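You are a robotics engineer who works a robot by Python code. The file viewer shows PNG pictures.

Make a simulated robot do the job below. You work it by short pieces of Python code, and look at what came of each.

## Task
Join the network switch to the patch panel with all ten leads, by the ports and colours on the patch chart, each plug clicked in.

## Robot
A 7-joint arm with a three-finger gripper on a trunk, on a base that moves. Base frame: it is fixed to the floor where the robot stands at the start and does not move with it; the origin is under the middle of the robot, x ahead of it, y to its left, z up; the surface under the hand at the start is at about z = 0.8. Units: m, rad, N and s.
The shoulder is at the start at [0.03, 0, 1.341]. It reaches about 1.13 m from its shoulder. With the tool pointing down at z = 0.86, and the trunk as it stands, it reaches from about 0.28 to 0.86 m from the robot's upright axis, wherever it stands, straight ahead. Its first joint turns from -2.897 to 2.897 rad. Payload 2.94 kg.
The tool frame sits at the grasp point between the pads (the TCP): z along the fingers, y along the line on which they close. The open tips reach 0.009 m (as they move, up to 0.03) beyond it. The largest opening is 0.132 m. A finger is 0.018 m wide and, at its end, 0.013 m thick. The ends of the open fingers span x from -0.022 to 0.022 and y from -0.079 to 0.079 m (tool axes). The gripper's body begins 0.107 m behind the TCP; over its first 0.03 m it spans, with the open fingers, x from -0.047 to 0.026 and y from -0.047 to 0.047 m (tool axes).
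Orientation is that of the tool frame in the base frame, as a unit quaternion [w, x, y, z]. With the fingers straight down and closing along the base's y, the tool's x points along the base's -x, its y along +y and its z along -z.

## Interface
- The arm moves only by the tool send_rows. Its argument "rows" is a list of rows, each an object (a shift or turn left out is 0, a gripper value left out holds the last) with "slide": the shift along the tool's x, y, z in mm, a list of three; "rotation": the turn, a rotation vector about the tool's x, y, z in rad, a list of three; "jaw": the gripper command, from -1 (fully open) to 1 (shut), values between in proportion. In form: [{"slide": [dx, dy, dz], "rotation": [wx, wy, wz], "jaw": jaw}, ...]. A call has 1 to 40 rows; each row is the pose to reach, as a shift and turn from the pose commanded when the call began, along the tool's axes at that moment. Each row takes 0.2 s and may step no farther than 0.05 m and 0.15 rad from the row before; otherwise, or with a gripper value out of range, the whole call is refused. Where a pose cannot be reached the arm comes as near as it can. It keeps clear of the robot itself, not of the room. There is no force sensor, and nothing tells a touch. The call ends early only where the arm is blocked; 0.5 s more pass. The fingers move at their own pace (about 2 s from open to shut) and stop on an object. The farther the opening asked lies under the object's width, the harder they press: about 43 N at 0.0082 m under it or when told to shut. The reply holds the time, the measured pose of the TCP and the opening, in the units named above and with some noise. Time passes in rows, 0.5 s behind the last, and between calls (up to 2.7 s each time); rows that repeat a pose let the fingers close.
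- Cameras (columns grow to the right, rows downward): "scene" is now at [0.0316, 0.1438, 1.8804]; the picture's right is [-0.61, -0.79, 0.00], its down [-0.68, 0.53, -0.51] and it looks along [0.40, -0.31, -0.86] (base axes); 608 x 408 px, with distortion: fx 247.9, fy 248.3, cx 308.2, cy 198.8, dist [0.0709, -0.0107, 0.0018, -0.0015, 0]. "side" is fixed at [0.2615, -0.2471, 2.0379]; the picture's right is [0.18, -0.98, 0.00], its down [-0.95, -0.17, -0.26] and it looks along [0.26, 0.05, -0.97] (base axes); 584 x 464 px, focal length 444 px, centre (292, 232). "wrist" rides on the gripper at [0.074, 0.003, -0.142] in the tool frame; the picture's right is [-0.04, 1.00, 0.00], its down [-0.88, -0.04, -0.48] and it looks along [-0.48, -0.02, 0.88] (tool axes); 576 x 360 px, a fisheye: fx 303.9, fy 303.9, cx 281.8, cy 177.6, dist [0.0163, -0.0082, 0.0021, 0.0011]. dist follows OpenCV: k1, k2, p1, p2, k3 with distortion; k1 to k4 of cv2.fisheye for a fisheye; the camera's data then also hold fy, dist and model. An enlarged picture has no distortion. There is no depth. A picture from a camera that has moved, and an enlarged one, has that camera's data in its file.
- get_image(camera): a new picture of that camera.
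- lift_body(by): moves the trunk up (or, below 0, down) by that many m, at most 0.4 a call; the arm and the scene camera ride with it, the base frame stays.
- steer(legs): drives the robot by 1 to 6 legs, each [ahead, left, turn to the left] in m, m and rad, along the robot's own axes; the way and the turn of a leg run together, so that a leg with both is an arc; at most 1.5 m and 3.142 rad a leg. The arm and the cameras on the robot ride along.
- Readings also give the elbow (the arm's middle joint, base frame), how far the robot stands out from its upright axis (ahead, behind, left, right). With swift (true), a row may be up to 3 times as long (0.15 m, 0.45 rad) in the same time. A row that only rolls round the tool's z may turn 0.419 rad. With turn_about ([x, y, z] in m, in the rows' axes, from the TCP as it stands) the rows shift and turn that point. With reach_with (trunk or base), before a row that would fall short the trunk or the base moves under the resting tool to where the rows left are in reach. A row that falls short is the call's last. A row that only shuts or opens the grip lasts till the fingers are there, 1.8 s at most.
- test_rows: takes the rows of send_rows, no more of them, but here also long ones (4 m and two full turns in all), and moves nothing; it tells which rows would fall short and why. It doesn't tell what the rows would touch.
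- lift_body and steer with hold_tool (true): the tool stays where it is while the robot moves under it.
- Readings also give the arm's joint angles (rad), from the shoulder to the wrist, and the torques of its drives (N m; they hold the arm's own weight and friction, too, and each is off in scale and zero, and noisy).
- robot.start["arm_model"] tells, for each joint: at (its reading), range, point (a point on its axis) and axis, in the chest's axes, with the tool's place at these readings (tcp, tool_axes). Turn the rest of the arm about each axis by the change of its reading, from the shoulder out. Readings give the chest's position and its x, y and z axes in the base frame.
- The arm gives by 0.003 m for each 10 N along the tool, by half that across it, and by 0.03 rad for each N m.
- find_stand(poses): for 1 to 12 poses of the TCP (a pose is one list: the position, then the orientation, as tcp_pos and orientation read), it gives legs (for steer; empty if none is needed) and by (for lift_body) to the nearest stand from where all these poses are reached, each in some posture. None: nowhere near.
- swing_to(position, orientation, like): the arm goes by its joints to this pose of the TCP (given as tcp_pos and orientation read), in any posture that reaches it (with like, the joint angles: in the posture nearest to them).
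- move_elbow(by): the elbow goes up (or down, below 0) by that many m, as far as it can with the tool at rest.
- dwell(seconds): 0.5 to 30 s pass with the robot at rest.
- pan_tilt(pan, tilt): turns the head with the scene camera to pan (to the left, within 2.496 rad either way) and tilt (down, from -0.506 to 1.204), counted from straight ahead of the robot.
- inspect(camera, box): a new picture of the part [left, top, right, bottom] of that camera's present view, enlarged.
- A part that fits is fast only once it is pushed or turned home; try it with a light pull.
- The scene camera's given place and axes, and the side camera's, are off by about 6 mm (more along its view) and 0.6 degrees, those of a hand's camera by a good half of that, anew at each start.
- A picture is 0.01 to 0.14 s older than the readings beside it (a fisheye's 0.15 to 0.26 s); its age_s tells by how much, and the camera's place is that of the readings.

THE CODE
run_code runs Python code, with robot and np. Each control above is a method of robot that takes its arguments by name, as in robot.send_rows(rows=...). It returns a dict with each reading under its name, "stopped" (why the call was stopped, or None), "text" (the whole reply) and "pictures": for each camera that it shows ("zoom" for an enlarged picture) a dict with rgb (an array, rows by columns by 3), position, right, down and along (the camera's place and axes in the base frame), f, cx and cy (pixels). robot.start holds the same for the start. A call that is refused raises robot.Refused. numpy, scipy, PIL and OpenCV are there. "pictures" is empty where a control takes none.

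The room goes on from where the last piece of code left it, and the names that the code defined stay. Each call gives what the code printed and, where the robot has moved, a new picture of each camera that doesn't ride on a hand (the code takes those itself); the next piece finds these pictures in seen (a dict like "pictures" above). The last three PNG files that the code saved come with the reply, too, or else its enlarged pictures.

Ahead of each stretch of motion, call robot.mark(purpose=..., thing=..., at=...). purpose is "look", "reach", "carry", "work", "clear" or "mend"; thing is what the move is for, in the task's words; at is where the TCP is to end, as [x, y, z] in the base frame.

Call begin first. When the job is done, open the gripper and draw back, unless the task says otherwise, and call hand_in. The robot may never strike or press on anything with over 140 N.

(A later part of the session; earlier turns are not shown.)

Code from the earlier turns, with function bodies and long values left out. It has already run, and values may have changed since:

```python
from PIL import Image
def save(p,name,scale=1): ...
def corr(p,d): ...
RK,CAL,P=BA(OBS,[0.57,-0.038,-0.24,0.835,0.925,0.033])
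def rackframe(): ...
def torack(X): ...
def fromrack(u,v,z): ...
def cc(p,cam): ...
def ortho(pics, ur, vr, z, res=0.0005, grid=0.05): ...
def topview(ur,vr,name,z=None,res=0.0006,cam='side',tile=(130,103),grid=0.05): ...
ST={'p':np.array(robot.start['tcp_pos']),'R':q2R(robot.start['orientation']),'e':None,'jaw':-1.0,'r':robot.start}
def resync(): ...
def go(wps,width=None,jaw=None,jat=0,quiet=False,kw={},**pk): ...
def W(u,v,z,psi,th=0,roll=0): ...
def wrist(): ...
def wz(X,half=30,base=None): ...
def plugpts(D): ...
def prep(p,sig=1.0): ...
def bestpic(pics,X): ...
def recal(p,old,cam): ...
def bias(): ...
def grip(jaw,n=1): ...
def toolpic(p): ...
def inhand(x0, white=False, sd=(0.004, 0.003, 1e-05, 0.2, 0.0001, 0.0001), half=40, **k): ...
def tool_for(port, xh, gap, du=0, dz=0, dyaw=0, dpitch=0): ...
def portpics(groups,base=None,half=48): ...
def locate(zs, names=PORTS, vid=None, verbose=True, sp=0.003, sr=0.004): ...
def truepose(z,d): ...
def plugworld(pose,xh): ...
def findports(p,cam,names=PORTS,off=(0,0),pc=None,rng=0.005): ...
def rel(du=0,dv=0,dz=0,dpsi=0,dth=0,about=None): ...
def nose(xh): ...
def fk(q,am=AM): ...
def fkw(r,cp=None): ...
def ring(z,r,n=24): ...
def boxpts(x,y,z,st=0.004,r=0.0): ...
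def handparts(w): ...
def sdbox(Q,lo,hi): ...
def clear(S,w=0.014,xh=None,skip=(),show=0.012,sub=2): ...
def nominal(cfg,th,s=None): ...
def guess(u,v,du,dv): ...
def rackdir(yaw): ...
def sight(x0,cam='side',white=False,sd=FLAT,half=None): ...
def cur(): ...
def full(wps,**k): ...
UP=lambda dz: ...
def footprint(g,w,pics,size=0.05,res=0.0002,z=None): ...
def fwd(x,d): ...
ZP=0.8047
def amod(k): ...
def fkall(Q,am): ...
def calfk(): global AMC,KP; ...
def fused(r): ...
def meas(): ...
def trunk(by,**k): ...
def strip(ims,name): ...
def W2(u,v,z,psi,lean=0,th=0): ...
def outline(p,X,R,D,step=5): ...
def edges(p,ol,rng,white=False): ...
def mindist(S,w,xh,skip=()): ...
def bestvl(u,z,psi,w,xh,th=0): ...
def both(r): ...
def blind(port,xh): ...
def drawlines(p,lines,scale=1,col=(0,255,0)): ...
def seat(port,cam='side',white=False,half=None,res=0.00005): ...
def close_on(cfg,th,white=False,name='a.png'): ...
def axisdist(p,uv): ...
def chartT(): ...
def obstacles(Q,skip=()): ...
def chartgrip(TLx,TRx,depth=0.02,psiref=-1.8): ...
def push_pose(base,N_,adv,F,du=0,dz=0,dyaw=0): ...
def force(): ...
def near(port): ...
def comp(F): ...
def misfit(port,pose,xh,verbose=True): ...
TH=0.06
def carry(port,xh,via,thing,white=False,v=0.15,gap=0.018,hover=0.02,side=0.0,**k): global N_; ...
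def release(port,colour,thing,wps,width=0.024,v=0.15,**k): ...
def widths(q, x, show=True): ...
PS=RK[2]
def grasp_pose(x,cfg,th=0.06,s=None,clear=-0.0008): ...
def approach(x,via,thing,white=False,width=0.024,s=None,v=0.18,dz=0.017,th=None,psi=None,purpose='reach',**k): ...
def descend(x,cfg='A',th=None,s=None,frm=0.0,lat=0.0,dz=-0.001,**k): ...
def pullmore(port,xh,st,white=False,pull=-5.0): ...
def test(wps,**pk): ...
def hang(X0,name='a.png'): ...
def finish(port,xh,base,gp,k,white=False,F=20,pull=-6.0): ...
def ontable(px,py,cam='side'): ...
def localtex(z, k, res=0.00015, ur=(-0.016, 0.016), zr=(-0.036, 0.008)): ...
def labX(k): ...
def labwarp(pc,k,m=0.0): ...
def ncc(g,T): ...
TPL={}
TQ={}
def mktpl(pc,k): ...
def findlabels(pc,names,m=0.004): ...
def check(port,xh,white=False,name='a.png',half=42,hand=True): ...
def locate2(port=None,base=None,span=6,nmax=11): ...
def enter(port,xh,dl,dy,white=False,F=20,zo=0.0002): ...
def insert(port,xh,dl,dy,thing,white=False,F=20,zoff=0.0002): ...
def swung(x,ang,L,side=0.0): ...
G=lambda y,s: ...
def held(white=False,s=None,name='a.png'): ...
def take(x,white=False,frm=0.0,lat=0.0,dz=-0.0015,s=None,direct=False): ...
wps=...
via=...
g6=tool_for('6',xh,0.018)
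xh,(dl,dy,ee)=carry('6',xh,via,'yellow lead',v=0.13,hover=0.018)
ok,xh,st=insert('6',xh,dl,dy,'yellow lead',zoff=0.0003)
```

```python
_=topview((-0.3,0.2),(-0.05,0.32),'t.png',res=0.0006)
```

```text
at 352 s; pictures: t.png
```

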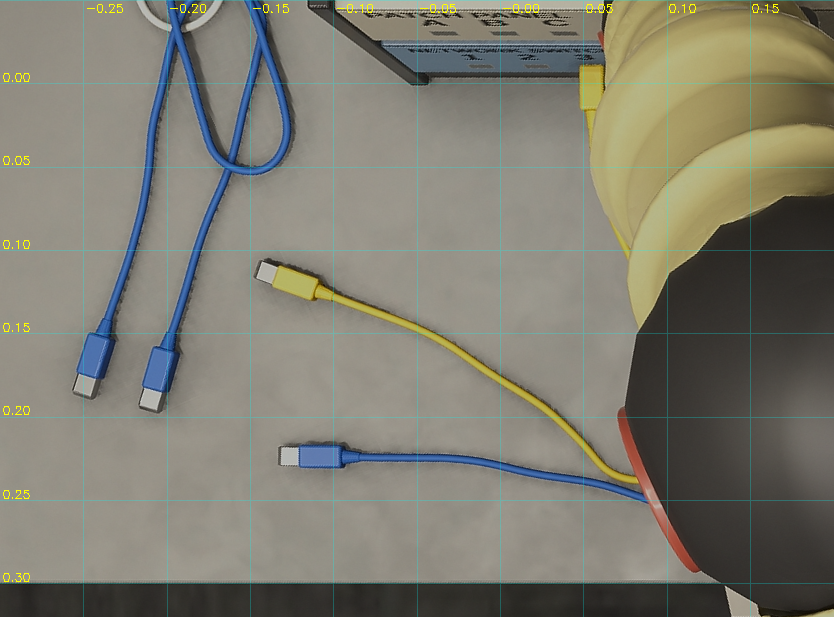

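```python
xa,ia=sight(guess(-0.134,0.115,-0.94,-0.33),'side'); strip([ia],'b.png')
assert np.linalg.norm(torack(xa[:3])[:2]-[-0.134,0.115])<0.005
g=grasp_pose(xa,'A',TH)
via=[W(0.05,0.07,0.985,0.4,0.06),W(-0.08,0.115,0.93,0.95,0.06)]
assert test([rel(0,0.002,0.018),W(0.155,0.04,0.96,PS,0.06)]+via+[g+UP(0.05),g])
r=release('6','yellow','yellow lead',[W(0.156,0.04,0.96,PS+0.03,0.06)],width=0.025)
x=approach(xa,via,'yellow lead',psi=1.0,width=0.025,v=0.2)
Image.fromarray(seat('6','side')).save('c.png')
```

```text
side plug [-0.1344  0.1154  0.8047] dir [-0.9412 -0.3378] ang [ 0.9906  0.     -0.    ] rms 0.42
every row is in reach
clear: finger-plugs 3.0@0.00, finger-rack 9.0@0.00
t 352.9 stop None rack [0.1604 0.0305 0.8824] e [-0.1934  0.0532 -0.0038] w 0.0196 | meas-cmd(u,v,z) mm [ 0.9 -0.5  1.7] rot [-0.003  -0.0003  0.0039] j [-0.192, 0.579, 0.588, 1.574, -0.068, 0.347, 0.454] trunk [-0.345, 0.195]
t 354.5 stop None rack [0.1566 0.0395 0.9621] e [-0.2021  0.0575  0.0029] w 0.0243 | meas-cmd(u,v,z) mm [ 0.6 -0.5  2.1] rot [0.0033 0.0018 0.0035] j [-0.204, 0.424, 0.552, 1.665, -0.045, 0.442, 0.45] trunk [-0.345, 0.195]
clear: 
t 357.8 stop None rack [-0.1085  0.1268  0.8463] e [0.9881 0.0579 0.0048] w 0.0243 | meas-cmd(u,v,z) mm [1.1 1.7 1.6] rot [ 0.0008  0.0052 -0.0025] j [-0.623, 0.798, 0.51, 1.309, 0.058, 0.466, -0.412] trunk [-0.345, 0.195]
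wrist plug [-0.1311  0.1174  0.8047] dir [-0.9397 -0.3419] ang [ 0.9863 -0.     -0.    ] rms 0.36
6 side plug front (u,v) mm [-0.04  0.31] rms 0.13
at 358 s; pictures: scene, side, b.png, a.png, c.png
```

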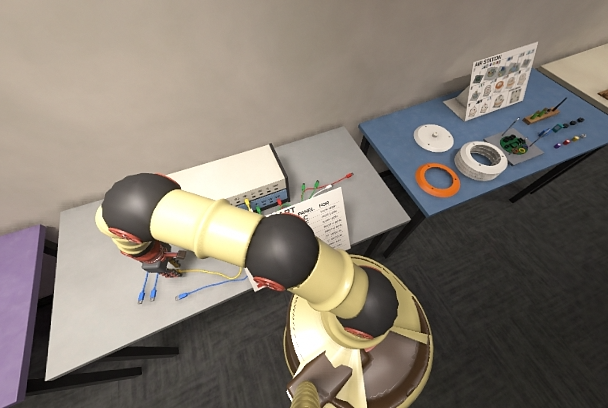

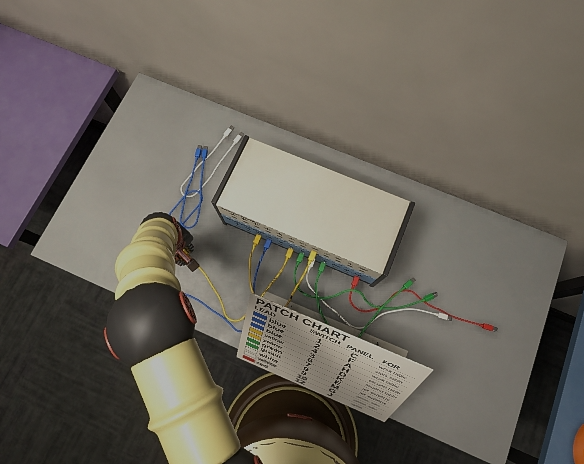

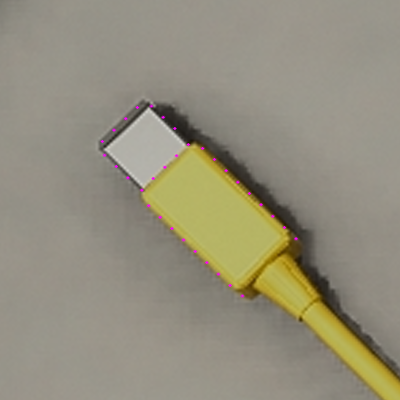

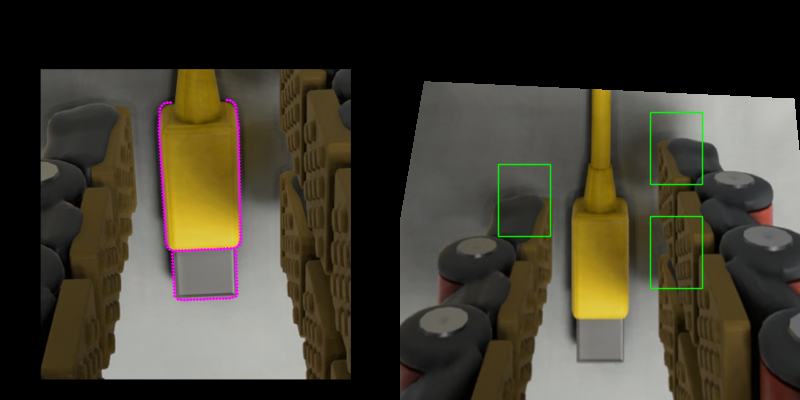

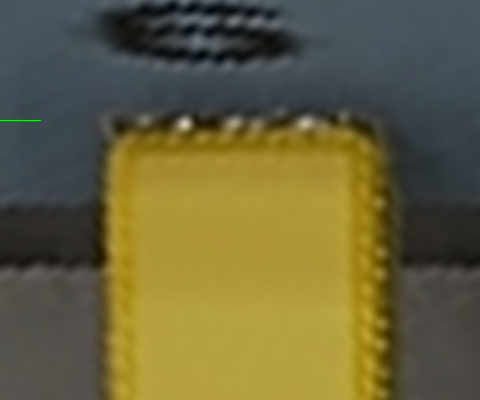

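```python
xh=take(x); assert xh[2]<0.0287 and ST['r']['grip_width']>0.012
via=[rel(0,0,0.025),W(-0.07,0.11,0.92,0.8,0.06),W(0.02,0.075,0.975,PS+0.55,0.06),W(0.08,0.055,0.992,PS+0.12,0.06)]
xh,(dl,dy,ee)=carry('D',xh,via,'yellow lead',v=0.14,hover=0.012)
```

```text
t 360.2 stop None rack [-0.1079  0.1255  0.8291] e [0.986  0.0657 0.0021] w 0.0141 | meas-cmd(u,v,z) mm [-1.1  0.7  2.4] rot [ 0.0064  0.0012 -0.0016] j [-0.62, 0.824, 0.518, 1.295, 0.061, 0.438, -0.417] trunk [-0.345, 0.195]
in hand [-0.027  -0.0004  0.0273 -0.0163 -0.0629  0.    ] rms 0.22 z by readings 0.0269 z-free 0.0267 w 0.0141 tq [1.23, -22.98, -27.64, -8.86]
clear: plug-rack 6.0@1.00
t 364.0 stop None rack [0.0982 0.0471 0.9644] e [-0.2168  0.0615  0.0025] w 0.0141 | meas-cmd(u,v,z) mm [ 1.6  0.8 -0. ] rot [0.0038 0.0005 0.0024] j [-0.304, 0.445, 0.555, 1.599, -0.058, 0.483, 0.574] trunk [-0.345, 0.195]
marks B F f' 2' A G g' 6' 1 1' 7' h' J j' rms 0.3 d [-0.9  1.1 -2.5 -0.7 -1.8 -0.8] | hand [-0.027  -0.0003  0.0273 -0.0137] F 0.7 w 0.0141
nose vs D (u,v,z) mm [ 2.45  7.02 -0.06] seat 7.06 yaw 0.005 pitch -0.002 roll 0.005
at 364 s; pictures: scene, side, w.png, a.png
```

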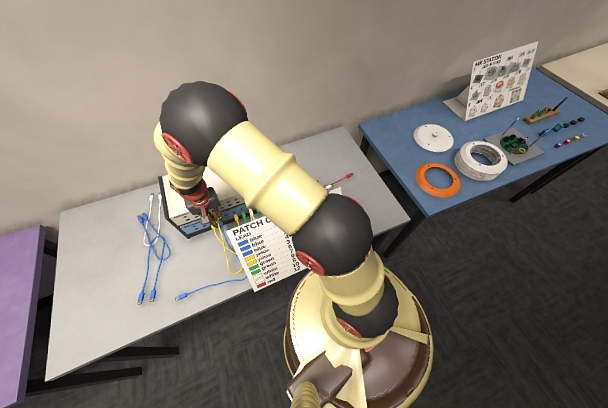

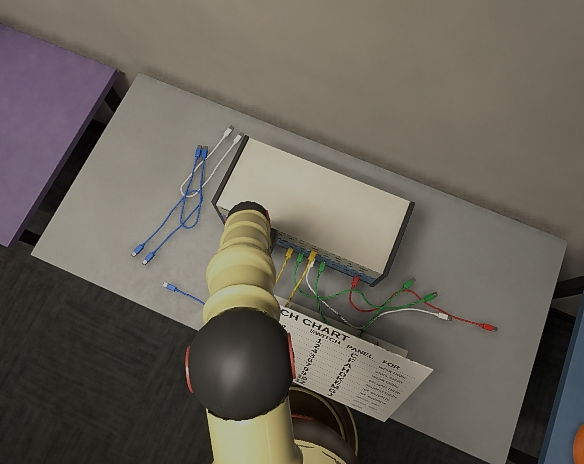

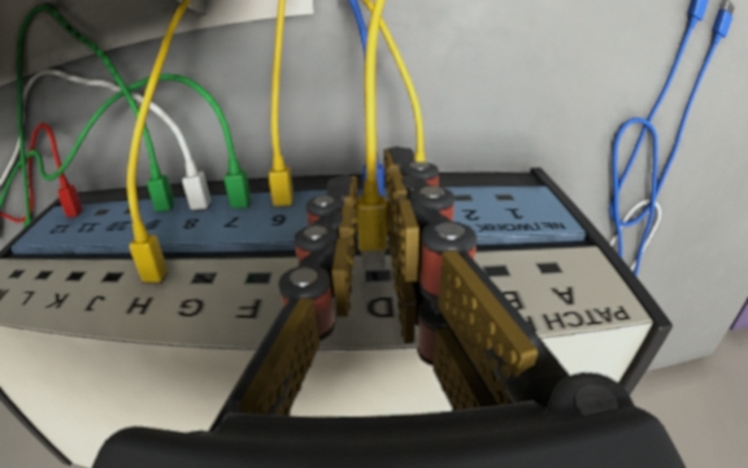

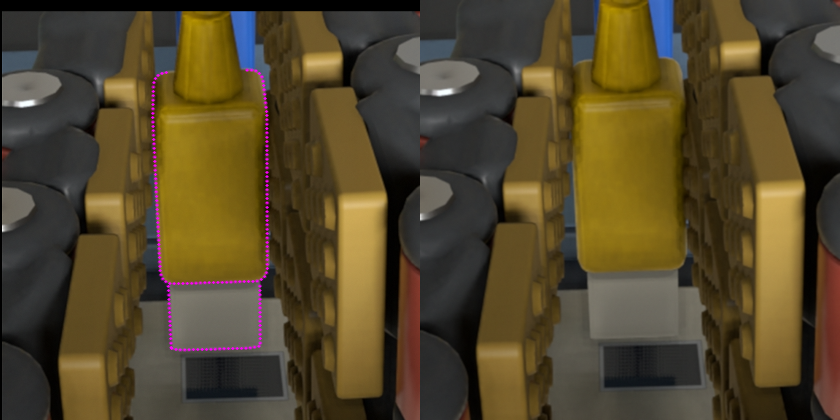

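```python
def learn():
    zs,d,obs=LASTZ; o,n,t=rackframe()
    for k,z in zs:
        pc=corr(z,CAL['wrist']+d); dv=pc['position']-labX(k); q=pc['f']*abs(dv@n)/(dv@dv)
        if k not in TPL and any(a[3]==k for a in obs):
            T=mktpl(pc,k)
            if T is not None: TPL[k]=T; TQ[k]=q; print('learnt',k)
learn()
ok,xh,st=insert('D',xh,dl,dy,'yellow lead',zoff=0.0003)
```

```text
learnt A
marks d' B F f' 2' A a' G g' 6' 1 1' 7' h' J j' rms 0.4 d [-0.5  0.8 -1.  -0.9 -3.6  2.8] | hand [-0.027  -0.0004  0.0273 -0.0149] F 0.2 w 0.0141
nose vs D (u,v,z) mm [ 0.56  2.34 -0.59] seat 2.69 yaw -0.001 pitch -0.003 roll 0.004
marks d' B F f' 2 2' A a' G g' 6' 1 1' 7' h' J j' rms 0.4 d [-0.8  0.5 -0.6 -1.7 -0.2 -0.9] | hand [-0.027  -0.0004  0.0273 -0.0146] F 0.0 w 0.0141
nose vs D (u,v,z) mm [ 0.28  1.65 -0.41] seat 1.90 yaw -0.004 pitch -0.003 roll 0.004
marks d' B F f' 2 A a' G g' 6' 1 1' 7' h' J j' rms 0.3 d [ 0.3  0.4 -0.8 -1.5 -0.2  0.1] | hand [-0.0271 -0.0005  0.0273 -0.0203] F 4.3 w 0.0141
nose vs D (u,v,z) mm [-0.12 -4.7   1.08] seat -5.35 yaw -0.003 pitch -0.005 roll 0.001
marks d' B b' F f' 2 2' A a' G g' 6' 1 1' 7' h' J j' rms 0.3 d [-0.2  0.3 -0.4  2.5  1.  -0.8] | hand [-0.0271 -0.0006  0.0273 -0.0274] F 20.4 w 0.0141
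nose vs D (u,v,z) mm [  0.02 -11.42   0.86] seat -11.94 yaw -0.009 pitch 0.003 roll -0.002
marks B b' F f' 2 2' A a' G g' 6' 1 1' 7' h' J j' rms 0.3 d [ 0.3  0.4 -1.3 -1.4 -2.   1.5] | hand [-0.0271 -0.0007  0.0273 -0.0305] F -3.1 w 0.0141
nose vs D (u,v,z) mm [  0.06 -11.39   0.63] seat -11.77 yaw -0.011 pitch -0.009 roll 0.004
HELD pull -7.9
at 369 s; pictures: scene, side, a.png, b.png
```

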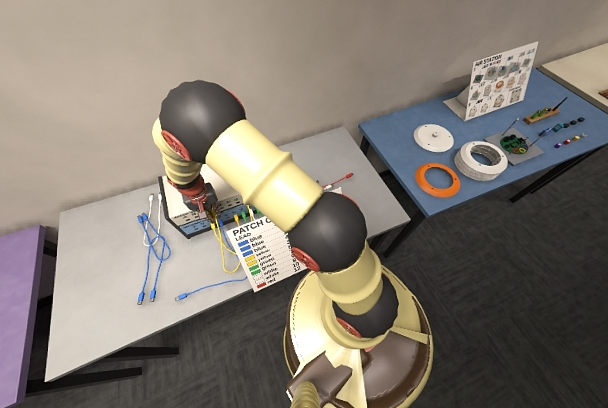

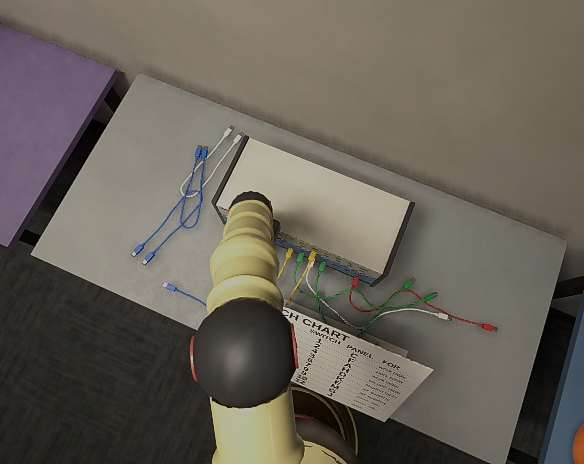

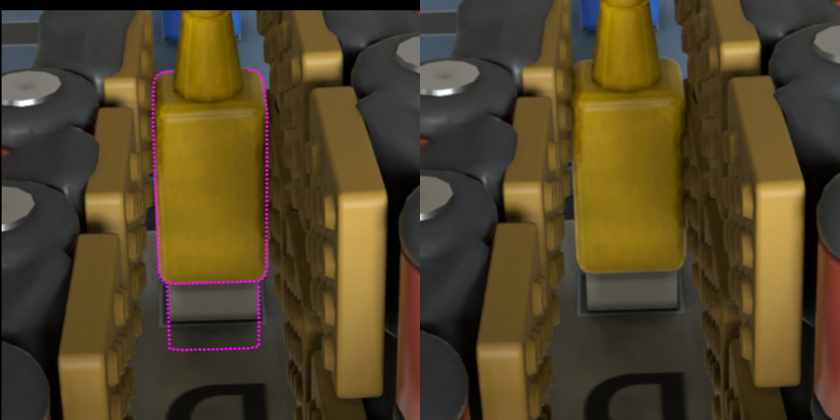

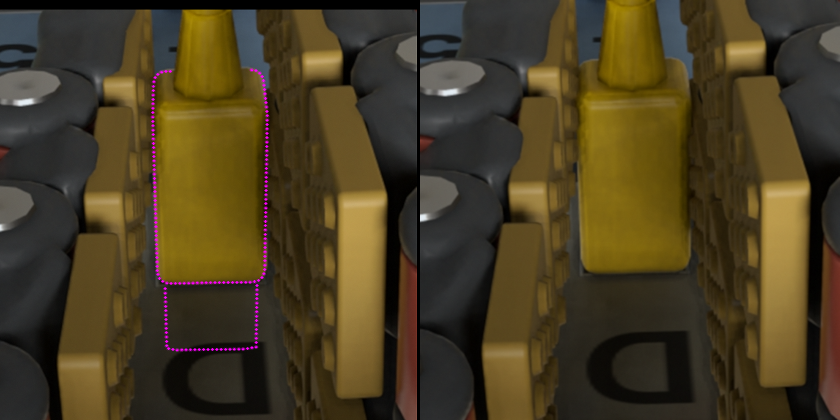

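```python
_=topview((0.2,0.78),(-0.12,0.2),'t.png',res=0.0005)
xa,ia=sight(guess(0.4995,-0.058,0.38,-0.92),'side'); strip([ia],'b.png')
```

```text
side plug [ 0.5001 -0.0574  0.8047] dir [ 0.4596 -0.8881] ang [-0.7131  0.     -0.    ] rms 0.19
at 369 s; pictures: t.png, b.png
```

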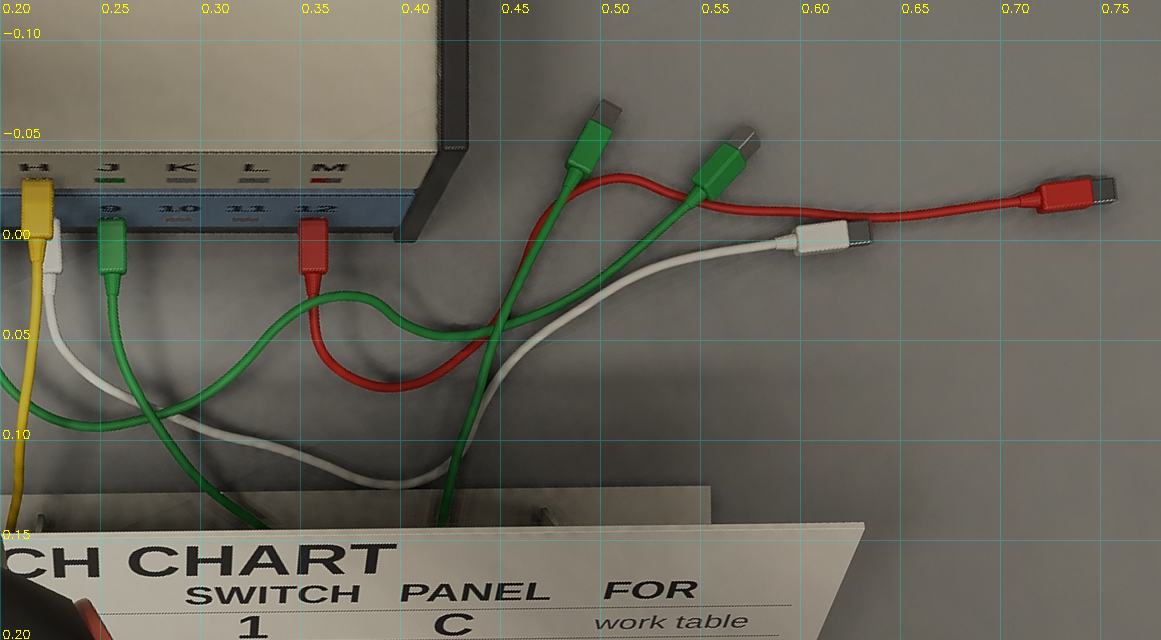

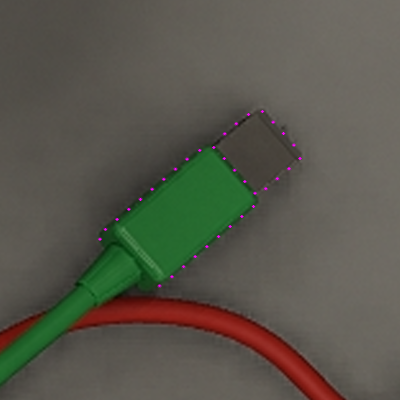

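```python
o,n,t=rackframe()
r=release('D','yellow','yellow lead',[W(0.097,0.035,1.05,PS+0.05,0.06),W(0.11,-0.06,1.085,PS+0.2,0.06)],width=0.022)
bb=torack(np.r_[ST['r']['robot x, y, heading'][:2],0]); dxy=t*(0.05-bb[0])-n*(0.572-bb[1]); hd=ST['r']['robot x, y, heading'][2]
robot.mark(purpose='reach',thing='blue lead',at=[float(v) for v in ST['p']+dxy])
r=robot.steer(legs=[[float(dxy[0]*np.cos(hd)+dxy[1]*np.sin(hd)),float(-dxy[0]*np.sin(hd)+dxy[1]*np.cos(hd)),0.0]]); ST['r']=r; print(r['stopped'],r['robot x, y, heading'])
resync(); print(torack(ST['p']),ST['e'],torack(np.r_[r['robot x, y, heading'][:2],0]))
Image.fromarray(seat('D','side')).save('c.png')
_=topview((-0.33,0.3),(-0.32,0.32),'t.png',res=0.0006)
```

```text
clear: finger-rack 9.4@0.00
t 370.9 stop None rack [0.0975 0.033  0.968 ] e [-0.2184  0.0552  0.0008] w 0.0194 | meas-cmd(u,v,z) mm [2.7 1.  1.4] rot [ 0.0012 -0.003   0.0014] j [-0.293, 0.483, 0.513, 1.58, -0.052, 0.513, 0.56] trunk [-0.345, 0.195]
t 373.4 stop None rack [ 0.1114 -0.0601  1.0868] e [-0.0363  0.0632  0.0014] w 0.022 | meas-cmd(u,v,z) mm [ 1.4 -0.1  1.8] rot [ 0.0012 -0.0033 -0.0008] j [-0.197, 0.485, 0.368, 1.422, -0.016, 0.799, 0.248] trunk [-0.345, 0.195]
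None [-0.0056, 0.0468, 0.011]
[-0.2351 -0.065   1.0853] [-0.0342  0.0616 -0.0001] [0.0518 0.5691 0.    ]
D side plug front (u,v) mm [-0.21  0.22] rms 0.12
at 376 s; pictures: scene, side, c.png, t.png
```

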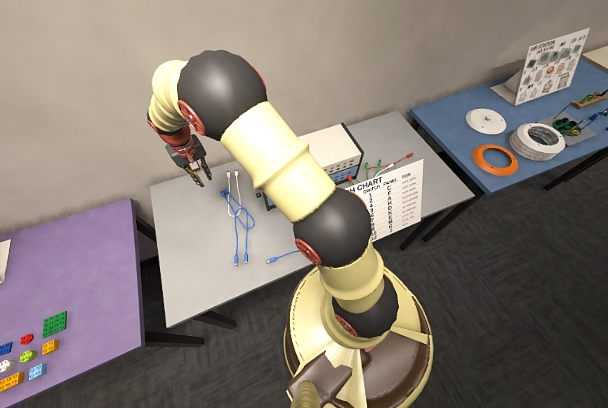

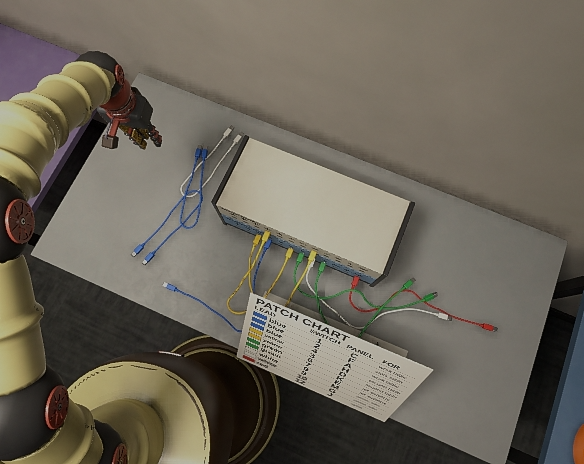

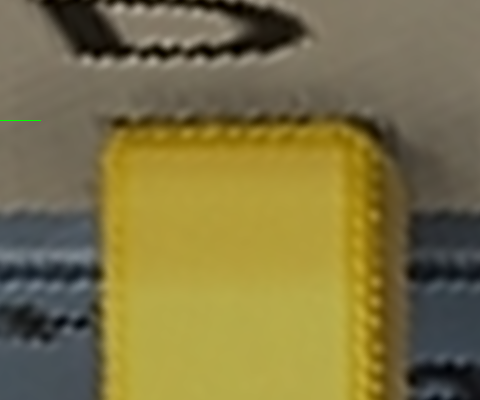

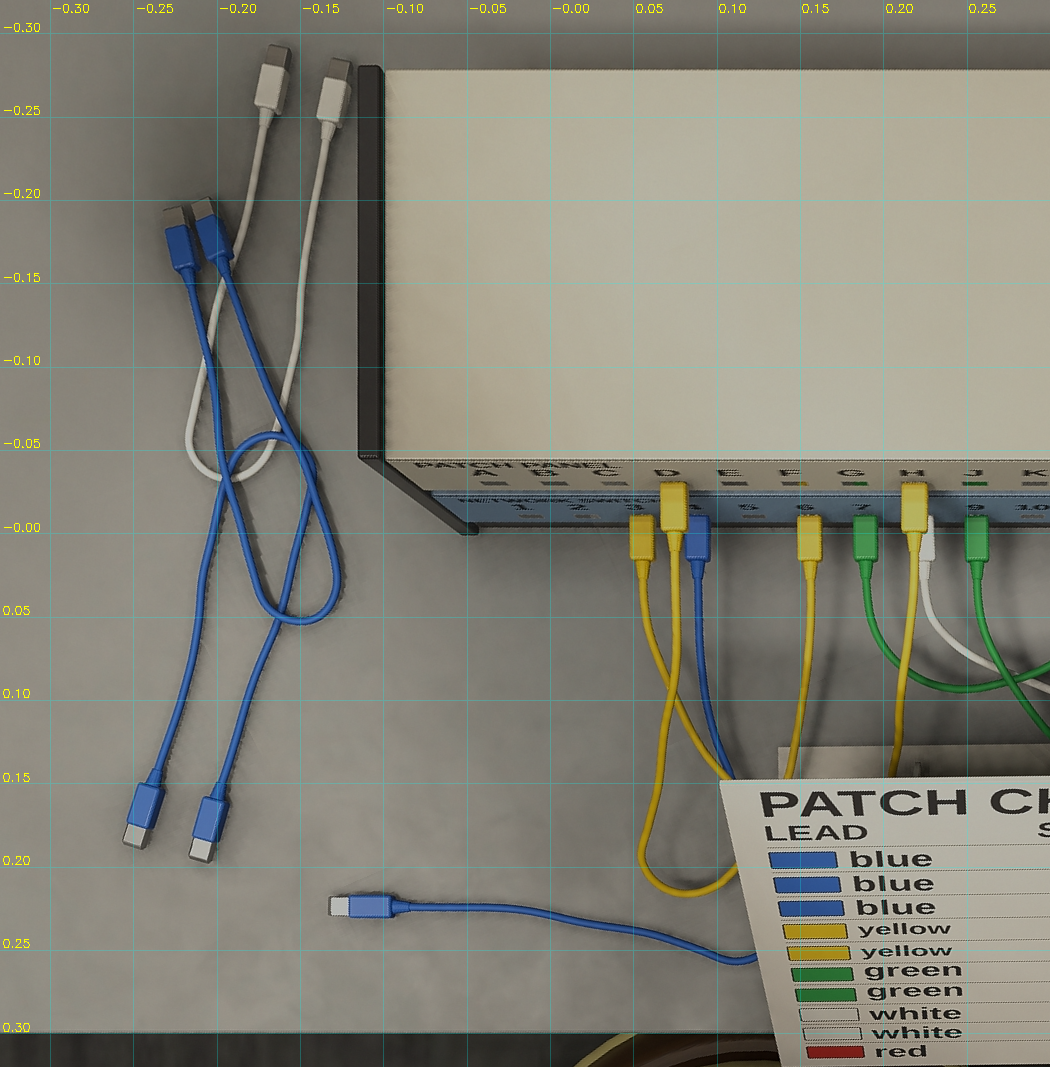

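```python
o,n,t=rackframe()
xa,ia=sight(guess(-0.2235,-0.183,-0.15,-0.99),'side'); xb,ib=sight(guess(-0.2055,-0.188,-0.33,-0.94),'side'); strip([ia,ib],'b.png')
save(wrist(),'w.png',1.3)
p=cc(wz([fromrack(-0.21,-0.17,ZP)],45),'wrist'); Image.fromarray(ortho([p],(-0.28,-0.14),(-0.24,-0.1),ZP,0.00018,0.01)).save('t.png')
```

```text
side plug [-0.2236 -0.1833  0.8047] dir [-0.2122 -0.9772] ang [-0.0217 -0.     -0.    ] rms 0.26
side plug [-0.2058 -0.1889  0.8047] dir [-0.3079 -0.9514] ang [ 0.0774 -0.     -0.    ] rms 0.59
at 376 s; pictures: b.png, w.png, t.png
```

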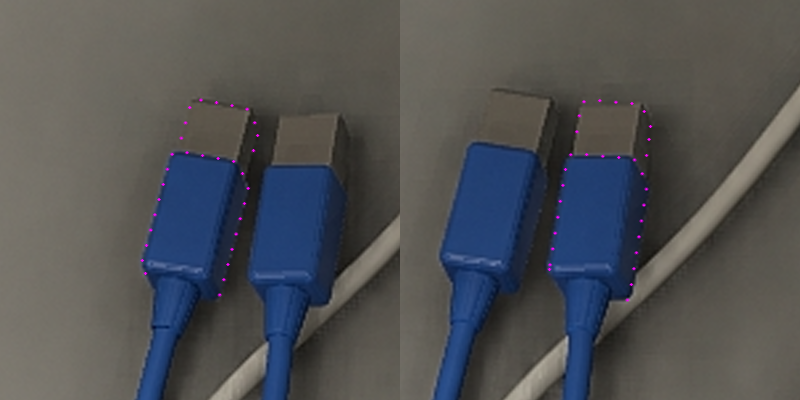

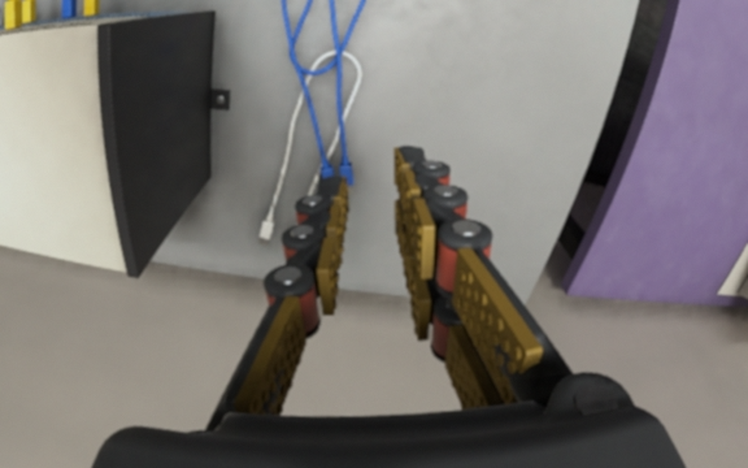

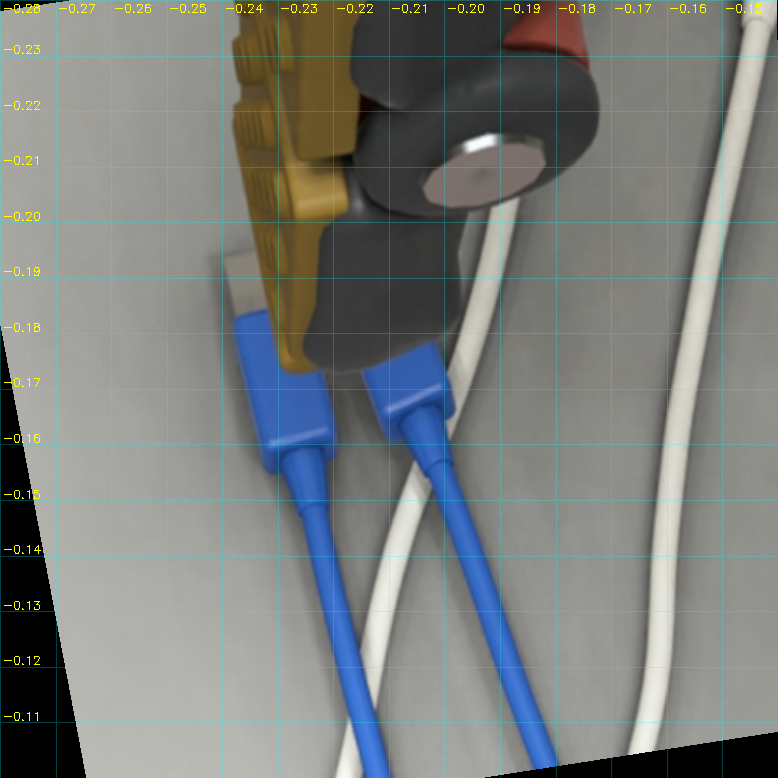

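```python
g=grasp_pose(xa,'A',TH,-0.008); assert test([g+UP(0.05),g])
x=approach(xa,[],'blue lead',psi=0.0,width=0.021,v=0.2,s=-0.008,dz=0.02)
xr,ir=sight(xb,'wrist'); d_=np.array([np.cos(x[3]),np.sin(x[3]),0]); r_=np.array([d_[1],-d_[0],0]); print('other plug f,r',(xr[:3]-x[:3])@d_,(xr[:3]-x[:3])@r_)
save(wrist(),'w.png',1.3)
```

```text
every row is in reach
clear: 
t 378.5 stop None rack [-0.2269 -0.1889  0.8505] e [-0.0253  0.0595 -0.0028] w 0.0209 | meas-cmd(u,v,z) mm [-1.8  0.7  0.7] rot [-0.0028  0.0006 -0.0037] j [-0.119, 1.094, 0.311, 0.929, -0.014, 0.742, 0.161] trunk [-0.345, 0.195]
wrist plug [-0.2253 -0.1817  0.8047] dir [-0.2274 -0.9738] ang [-0.0062 -0.     -0.    ] rms 0.22
wrist plug [-0.2071 -0.1873  0.8047] dir [-0.3572 -0.934 ] ang [ 0.1298  0.     -0.    ] rms 0.56
other plug f,r 0.001276546375589464 0.019000296867010182
at 379 s; pictures: scene, side, a.png, w.png
```

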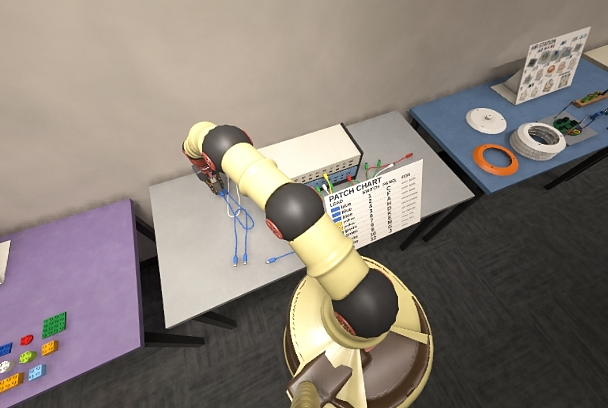

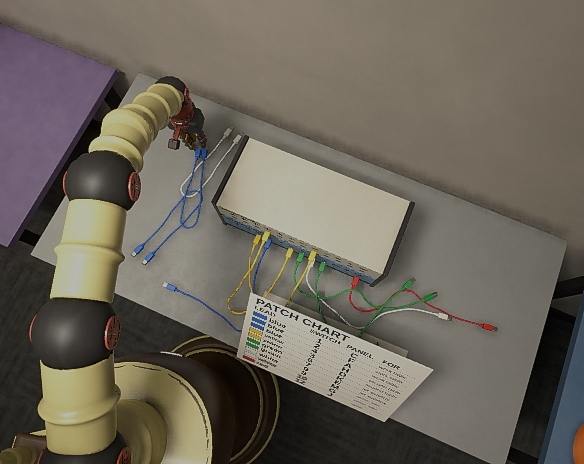

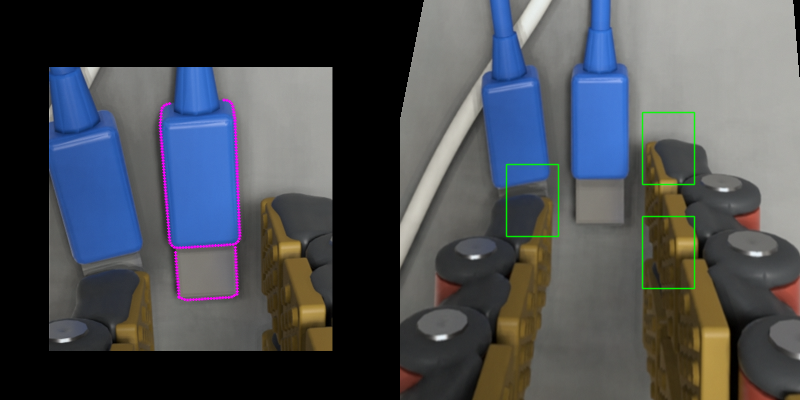

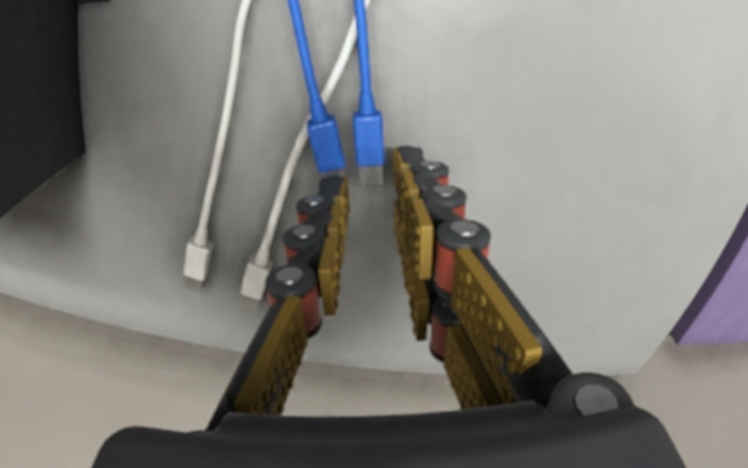

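```python
b=bias(); b[3:]=0; h=UP(0.0016)-b
wps=[G(x,-0.026)+UP(0.013),G(x,-0.026),G(swung(x,0,0.09,0.0005),-0.005),G(swung(x,0,0.09,-0.004),-0.0072),G(swung(x,0.08,0.09,-0.0045),-0.006),G(swung(x,0.2,0.09,-0.005),-0.003),G(swung(x,0.2,0.09,-0.001),-0.003)]
robot.mark(purpose='work',thing='blue lead',at=[float(v) for v in wps[-1][:3]])
r=go(wps,v=0.05,rad=0.003)
save(wrist(),'w.png',1.3)
Image.fromarray(ortho([cc(wrist(),'wrist'),cc(wz([x[:3]],70),'wrist')],(-0.29,-0.16),(-0.23,-0.11),ZP,0.00018,0.01)).save('t.png')
```

```text
t 381.4 stop None rack [-0.2438 -0.1779  0.832 ] e [0.1916 0.0569 0.0041] w 0.0209 | meas-cmd(u,v,z) mm [-1.8 -0.3  1.3] rot [ 0.0034  0.0039 -0.0022] j [-0.138, 1.115, 0.321, 0.92, 0.012, 0.721, -0.054] trunk [-0.345, 0.195]
at 381 s; pictures: scene, side, w.png, t.png
```

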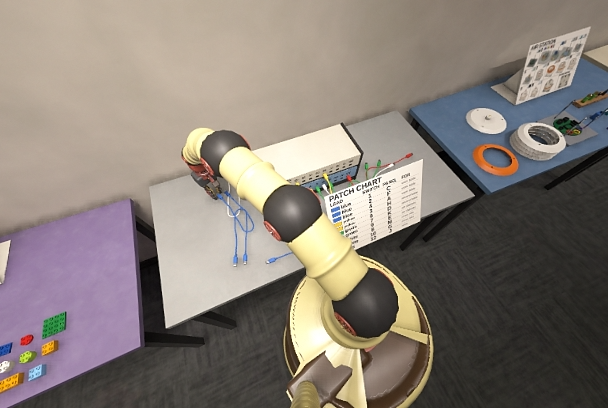

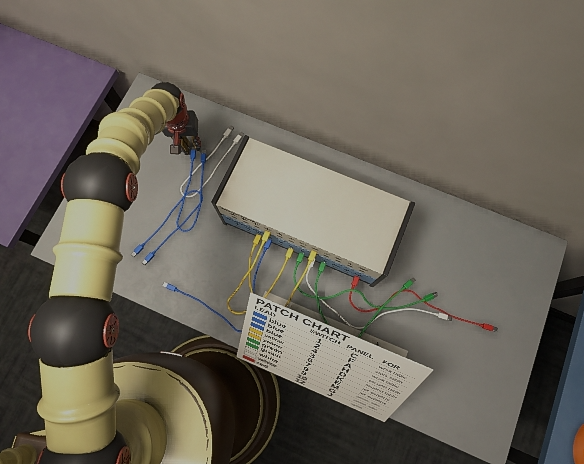

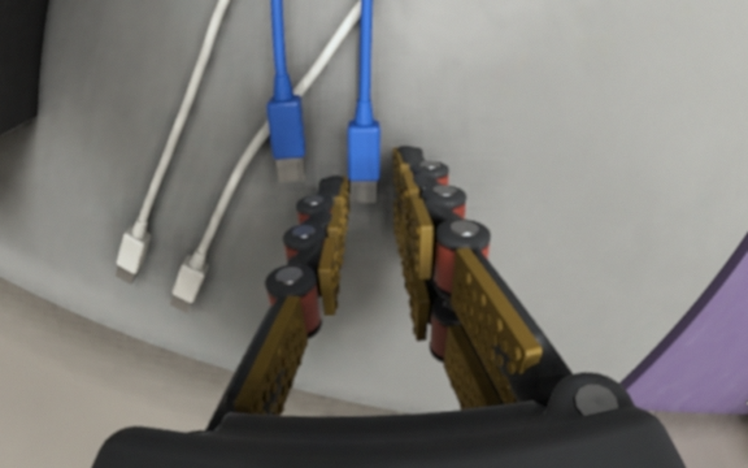

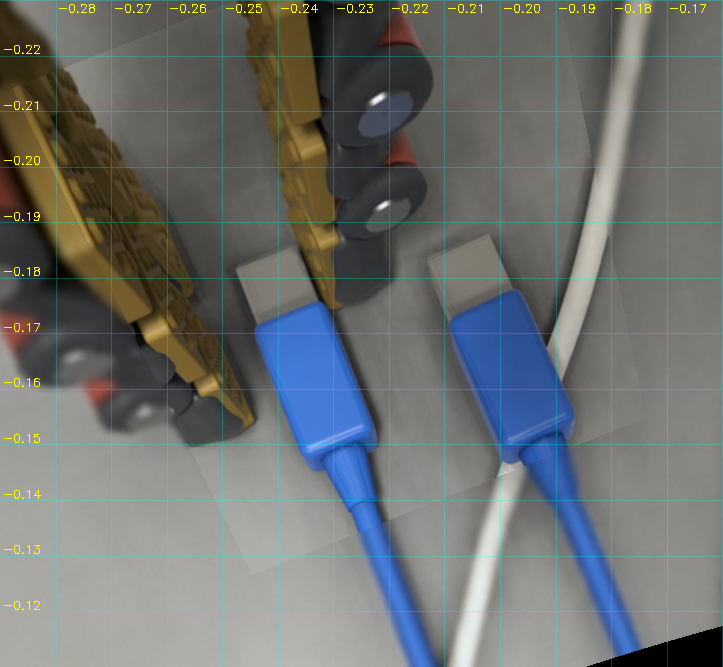

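```python
x2,im0=sight(guess(-0.2378,-0.1725,-0.36,-0.93),'wrist',half=50)
b=bias(); b[3:]=0; h=UP(0.0012)-b
wps=[G(swung(x2,0.03,0.02,0.0005),0.0),G(swung(x2,0.01,0.02,0.001),0.015),G(swung(x2,0,0.02,0.001),0.0265)]
robot.mark(purpose='reach',thing='blue lead',at=[float(v) for v in wps[-1][:3]])
r=go(wps,v=0.05,rad=0.005)
x3,im=sight(x2,'wrist',half=50); g=grasp_pose(x3,'A',TH); print('grasp minus here',np.round(torack(g[:3])-torack(meas()[0]),4),g[3]-ST['e'][0])
strip([im0,im,footprint(g,0.021,[cc(wrist(),'wrist'),cc(wz([x3[:3]],75),'wrist')],res=0.00025)],'a.png')
```

```text
wrist plug [-0.2375 -0.1719  0.8047] dir [-0.3612 -0.9325] ang [ 0.1341 -0.     -0.    ] rms 0.22
t 383.1 stop None rack [-0.2259 -0.1457  0.8301] e [ 0.1375  0.059  -0.0058] w 0.0209 | meas-cmd(u,v,z) mm [-1.2  0.1  0.5] rot [-0.0059  0.0002  0.0034] j [-0.136, 1.014, 0.393, 1.044, -0.007, 0.625, 0.012] trunk [-0.345, 0.195]
wrist plug [-0.2367 -0.17    0.8047] dir [-0.3618 -0.9323] ang [ 0.1347 -0.     -0.    ] rms 0.36
grasp minus here [-0.0011  0.0009 -0.0003] 0.0005901618994116065
at 383 s; pictures: scene, side, a.png
```

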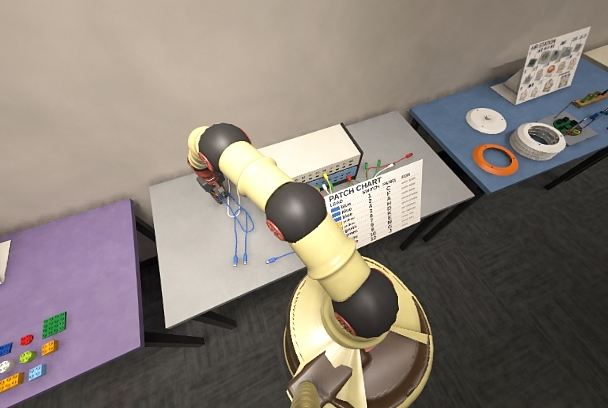

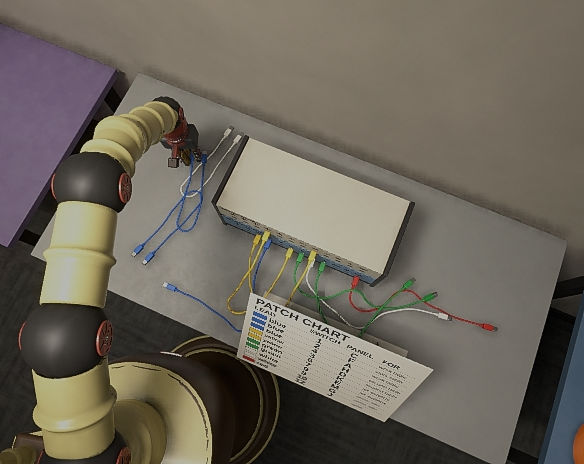

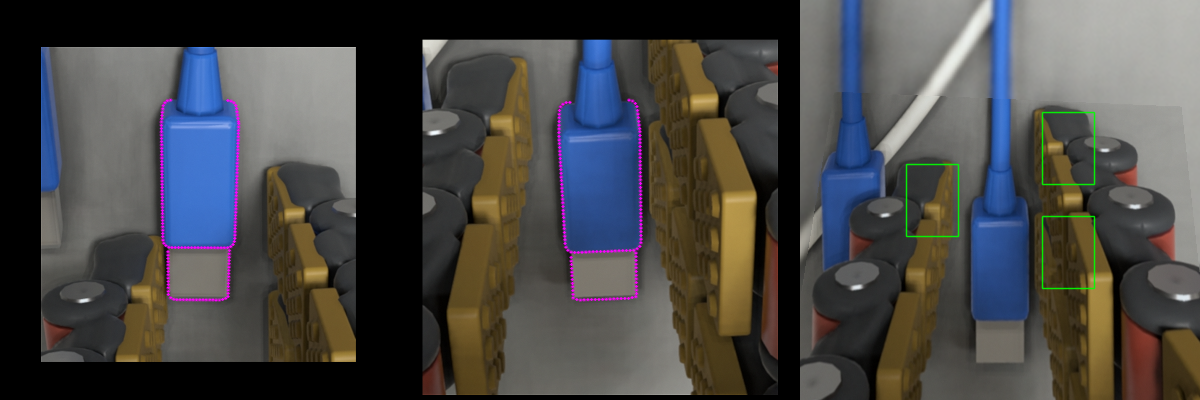

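```python
xh=take(x3,direct=True,dz=-0.0012,s=0.026); assert xh[2]<0.0287 and ST['r']['grip_width']>0.012
PSIREF=PS; gF=tool_for('F',xh,0.018)
wps=[rel(0,0,0.025),W(-0.222,-0.13,0.98,0.1,0.06),W(-0.205,-0.15,1.2,-0.1,0.06),W(-0.19,-0.14,1.34,-0.5,0.06),W(-0.135,0.0,1.36,-1.2,0.06),W(-0.075,0.135,1.315,-1.56,0.06)]
assert test(wps)
robot.mark(purpose='carry',thing='blue lead',at=[float(v) for v in gF[:3]])
r=go(wps,v=0.15,rad=0.06,ramp=0.9)
P=hang(fromrack(-0.125,0.15,0.85),'b.png')
```

```text
t 384.8 stop None rack [-0.2275 -0.1449  0.8288] e [0.1344 0.0585 0.0082] w 0.0141 | meas-cmd(u,v,z) mm [-2.  -0.5  0.7] rot [0.005  0.0027 0.0014] j [-0.133, 1.018, 0.393, 1.04, 0.017, 0.625, -0.007] trunk [-0.345, 0.195]
in hand [-0.0268 -0.0003  0.0272 -0.0118 -0.0593  0.    ] rms 0.30 z by readings 0.0266 z-free 0.0268 w 0.0141 tq [1.35, -25.49, -29.5, -10.4]
every row is in reach
t 391.8 stop None rack [-0.0753  0.1354  1.316 ] e [-1.5589  0.0604 -0.0021] w 0.0141 | meas-cmd(u,v,z) mm [-0.3  0.4  1. ] rot [-0.0004  0.0021  0.0011] j [-0.086, -0.201, 0.326, 1.868, -0.065, 1.152, 1.679] trunk [-0.345, 0.195]
at 394 s; pictures: scene, side, a.png, b.png
```

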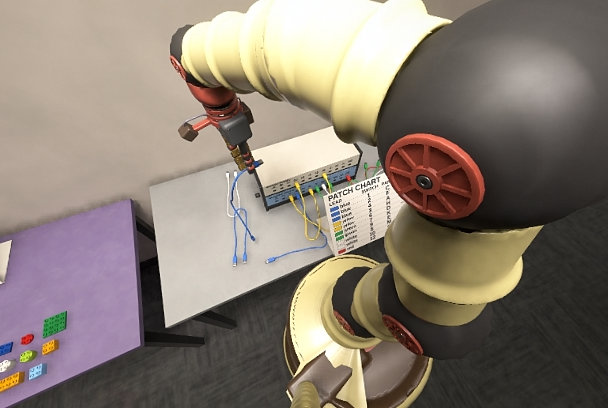

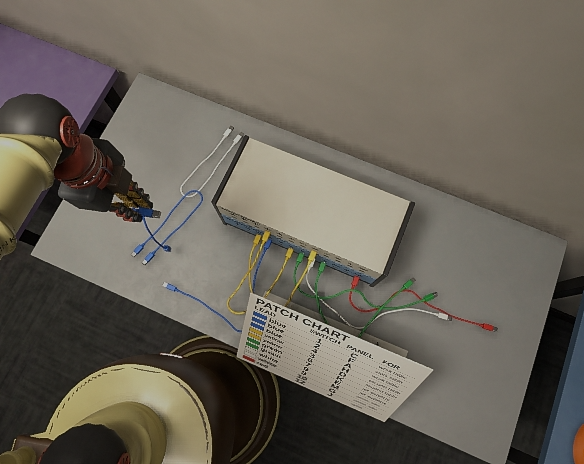

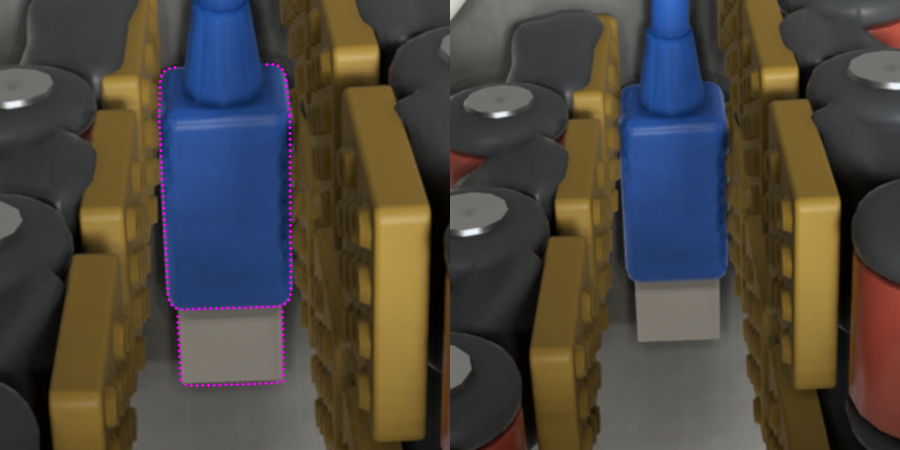

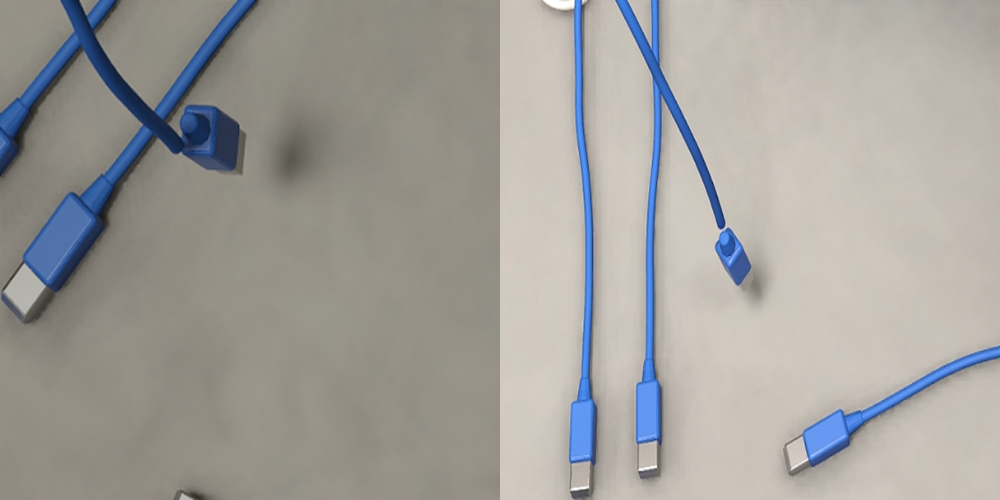

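```python
P=hang(fromrack(-0.125,0.14,0.85),'b.png')
```

```text
at 398 s; pictures: b.png
```

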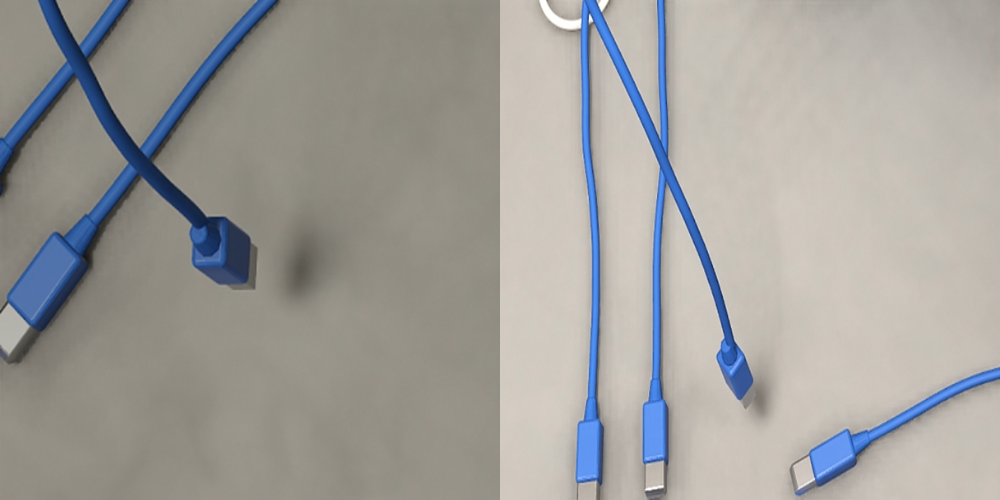

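```python
via=[W(-0.072,0.135,1.275,-1.55,0.06),W(-0.005,0.12,1.195,-1.45,0.06),W(0.07,0.095,1.11,-1.3,0.06),W(0.125,0.07,1.04,PS-0.6,0.06),W(0.153,0.055,1.0,PS-0.15,0.06)]
PSIREF=PS; c=clear(full(via+[gF+UP(0.02),gF],rad=0.02)[2:],xh=xh,show=0.03); assert test(via+[gF+UP(0.02),gF])
xh,(dl,dy,ee)=carry('F',xh,via,'blue lead',v=0.13,hover=0.012,side=-0.001)
```

```text
clear: plug-rack 6.0@0.88, finger-rack 22.7@0.88
every row is in reach
clear: plug-rack 6.0@1.00
t 407.1 stop None rack [0.1599 0.0465 0.9651] e [-0.2215  0.0577  0.001 ] w 0.0141 | meas-cmd(u,v,z) mm [-0.3  0.3 -0.8] rot [0.002  0.0011 0.0022] j [0.48, 0.302, 0.66, 1.742, 0.047, 0.379, -0.295] trunk [-0.345, 0.195]
marks h' C J j' 8' B b' K k' rms 0.2 d [-1.5  1.1 -0.2 -2.5 -3.3 -0.9] | hand [-0.0273 -0.0007  0.0272 -0.0323] F -0.3 w 0.0141
nose vs F (u,v,z) mm [ 1.16  5.23 -1.5 ] seat 6.13 yaw -0.017 pitch -0.004 roll 0.006
at 407 s; pictures: scene, side, w.png, a.png
```

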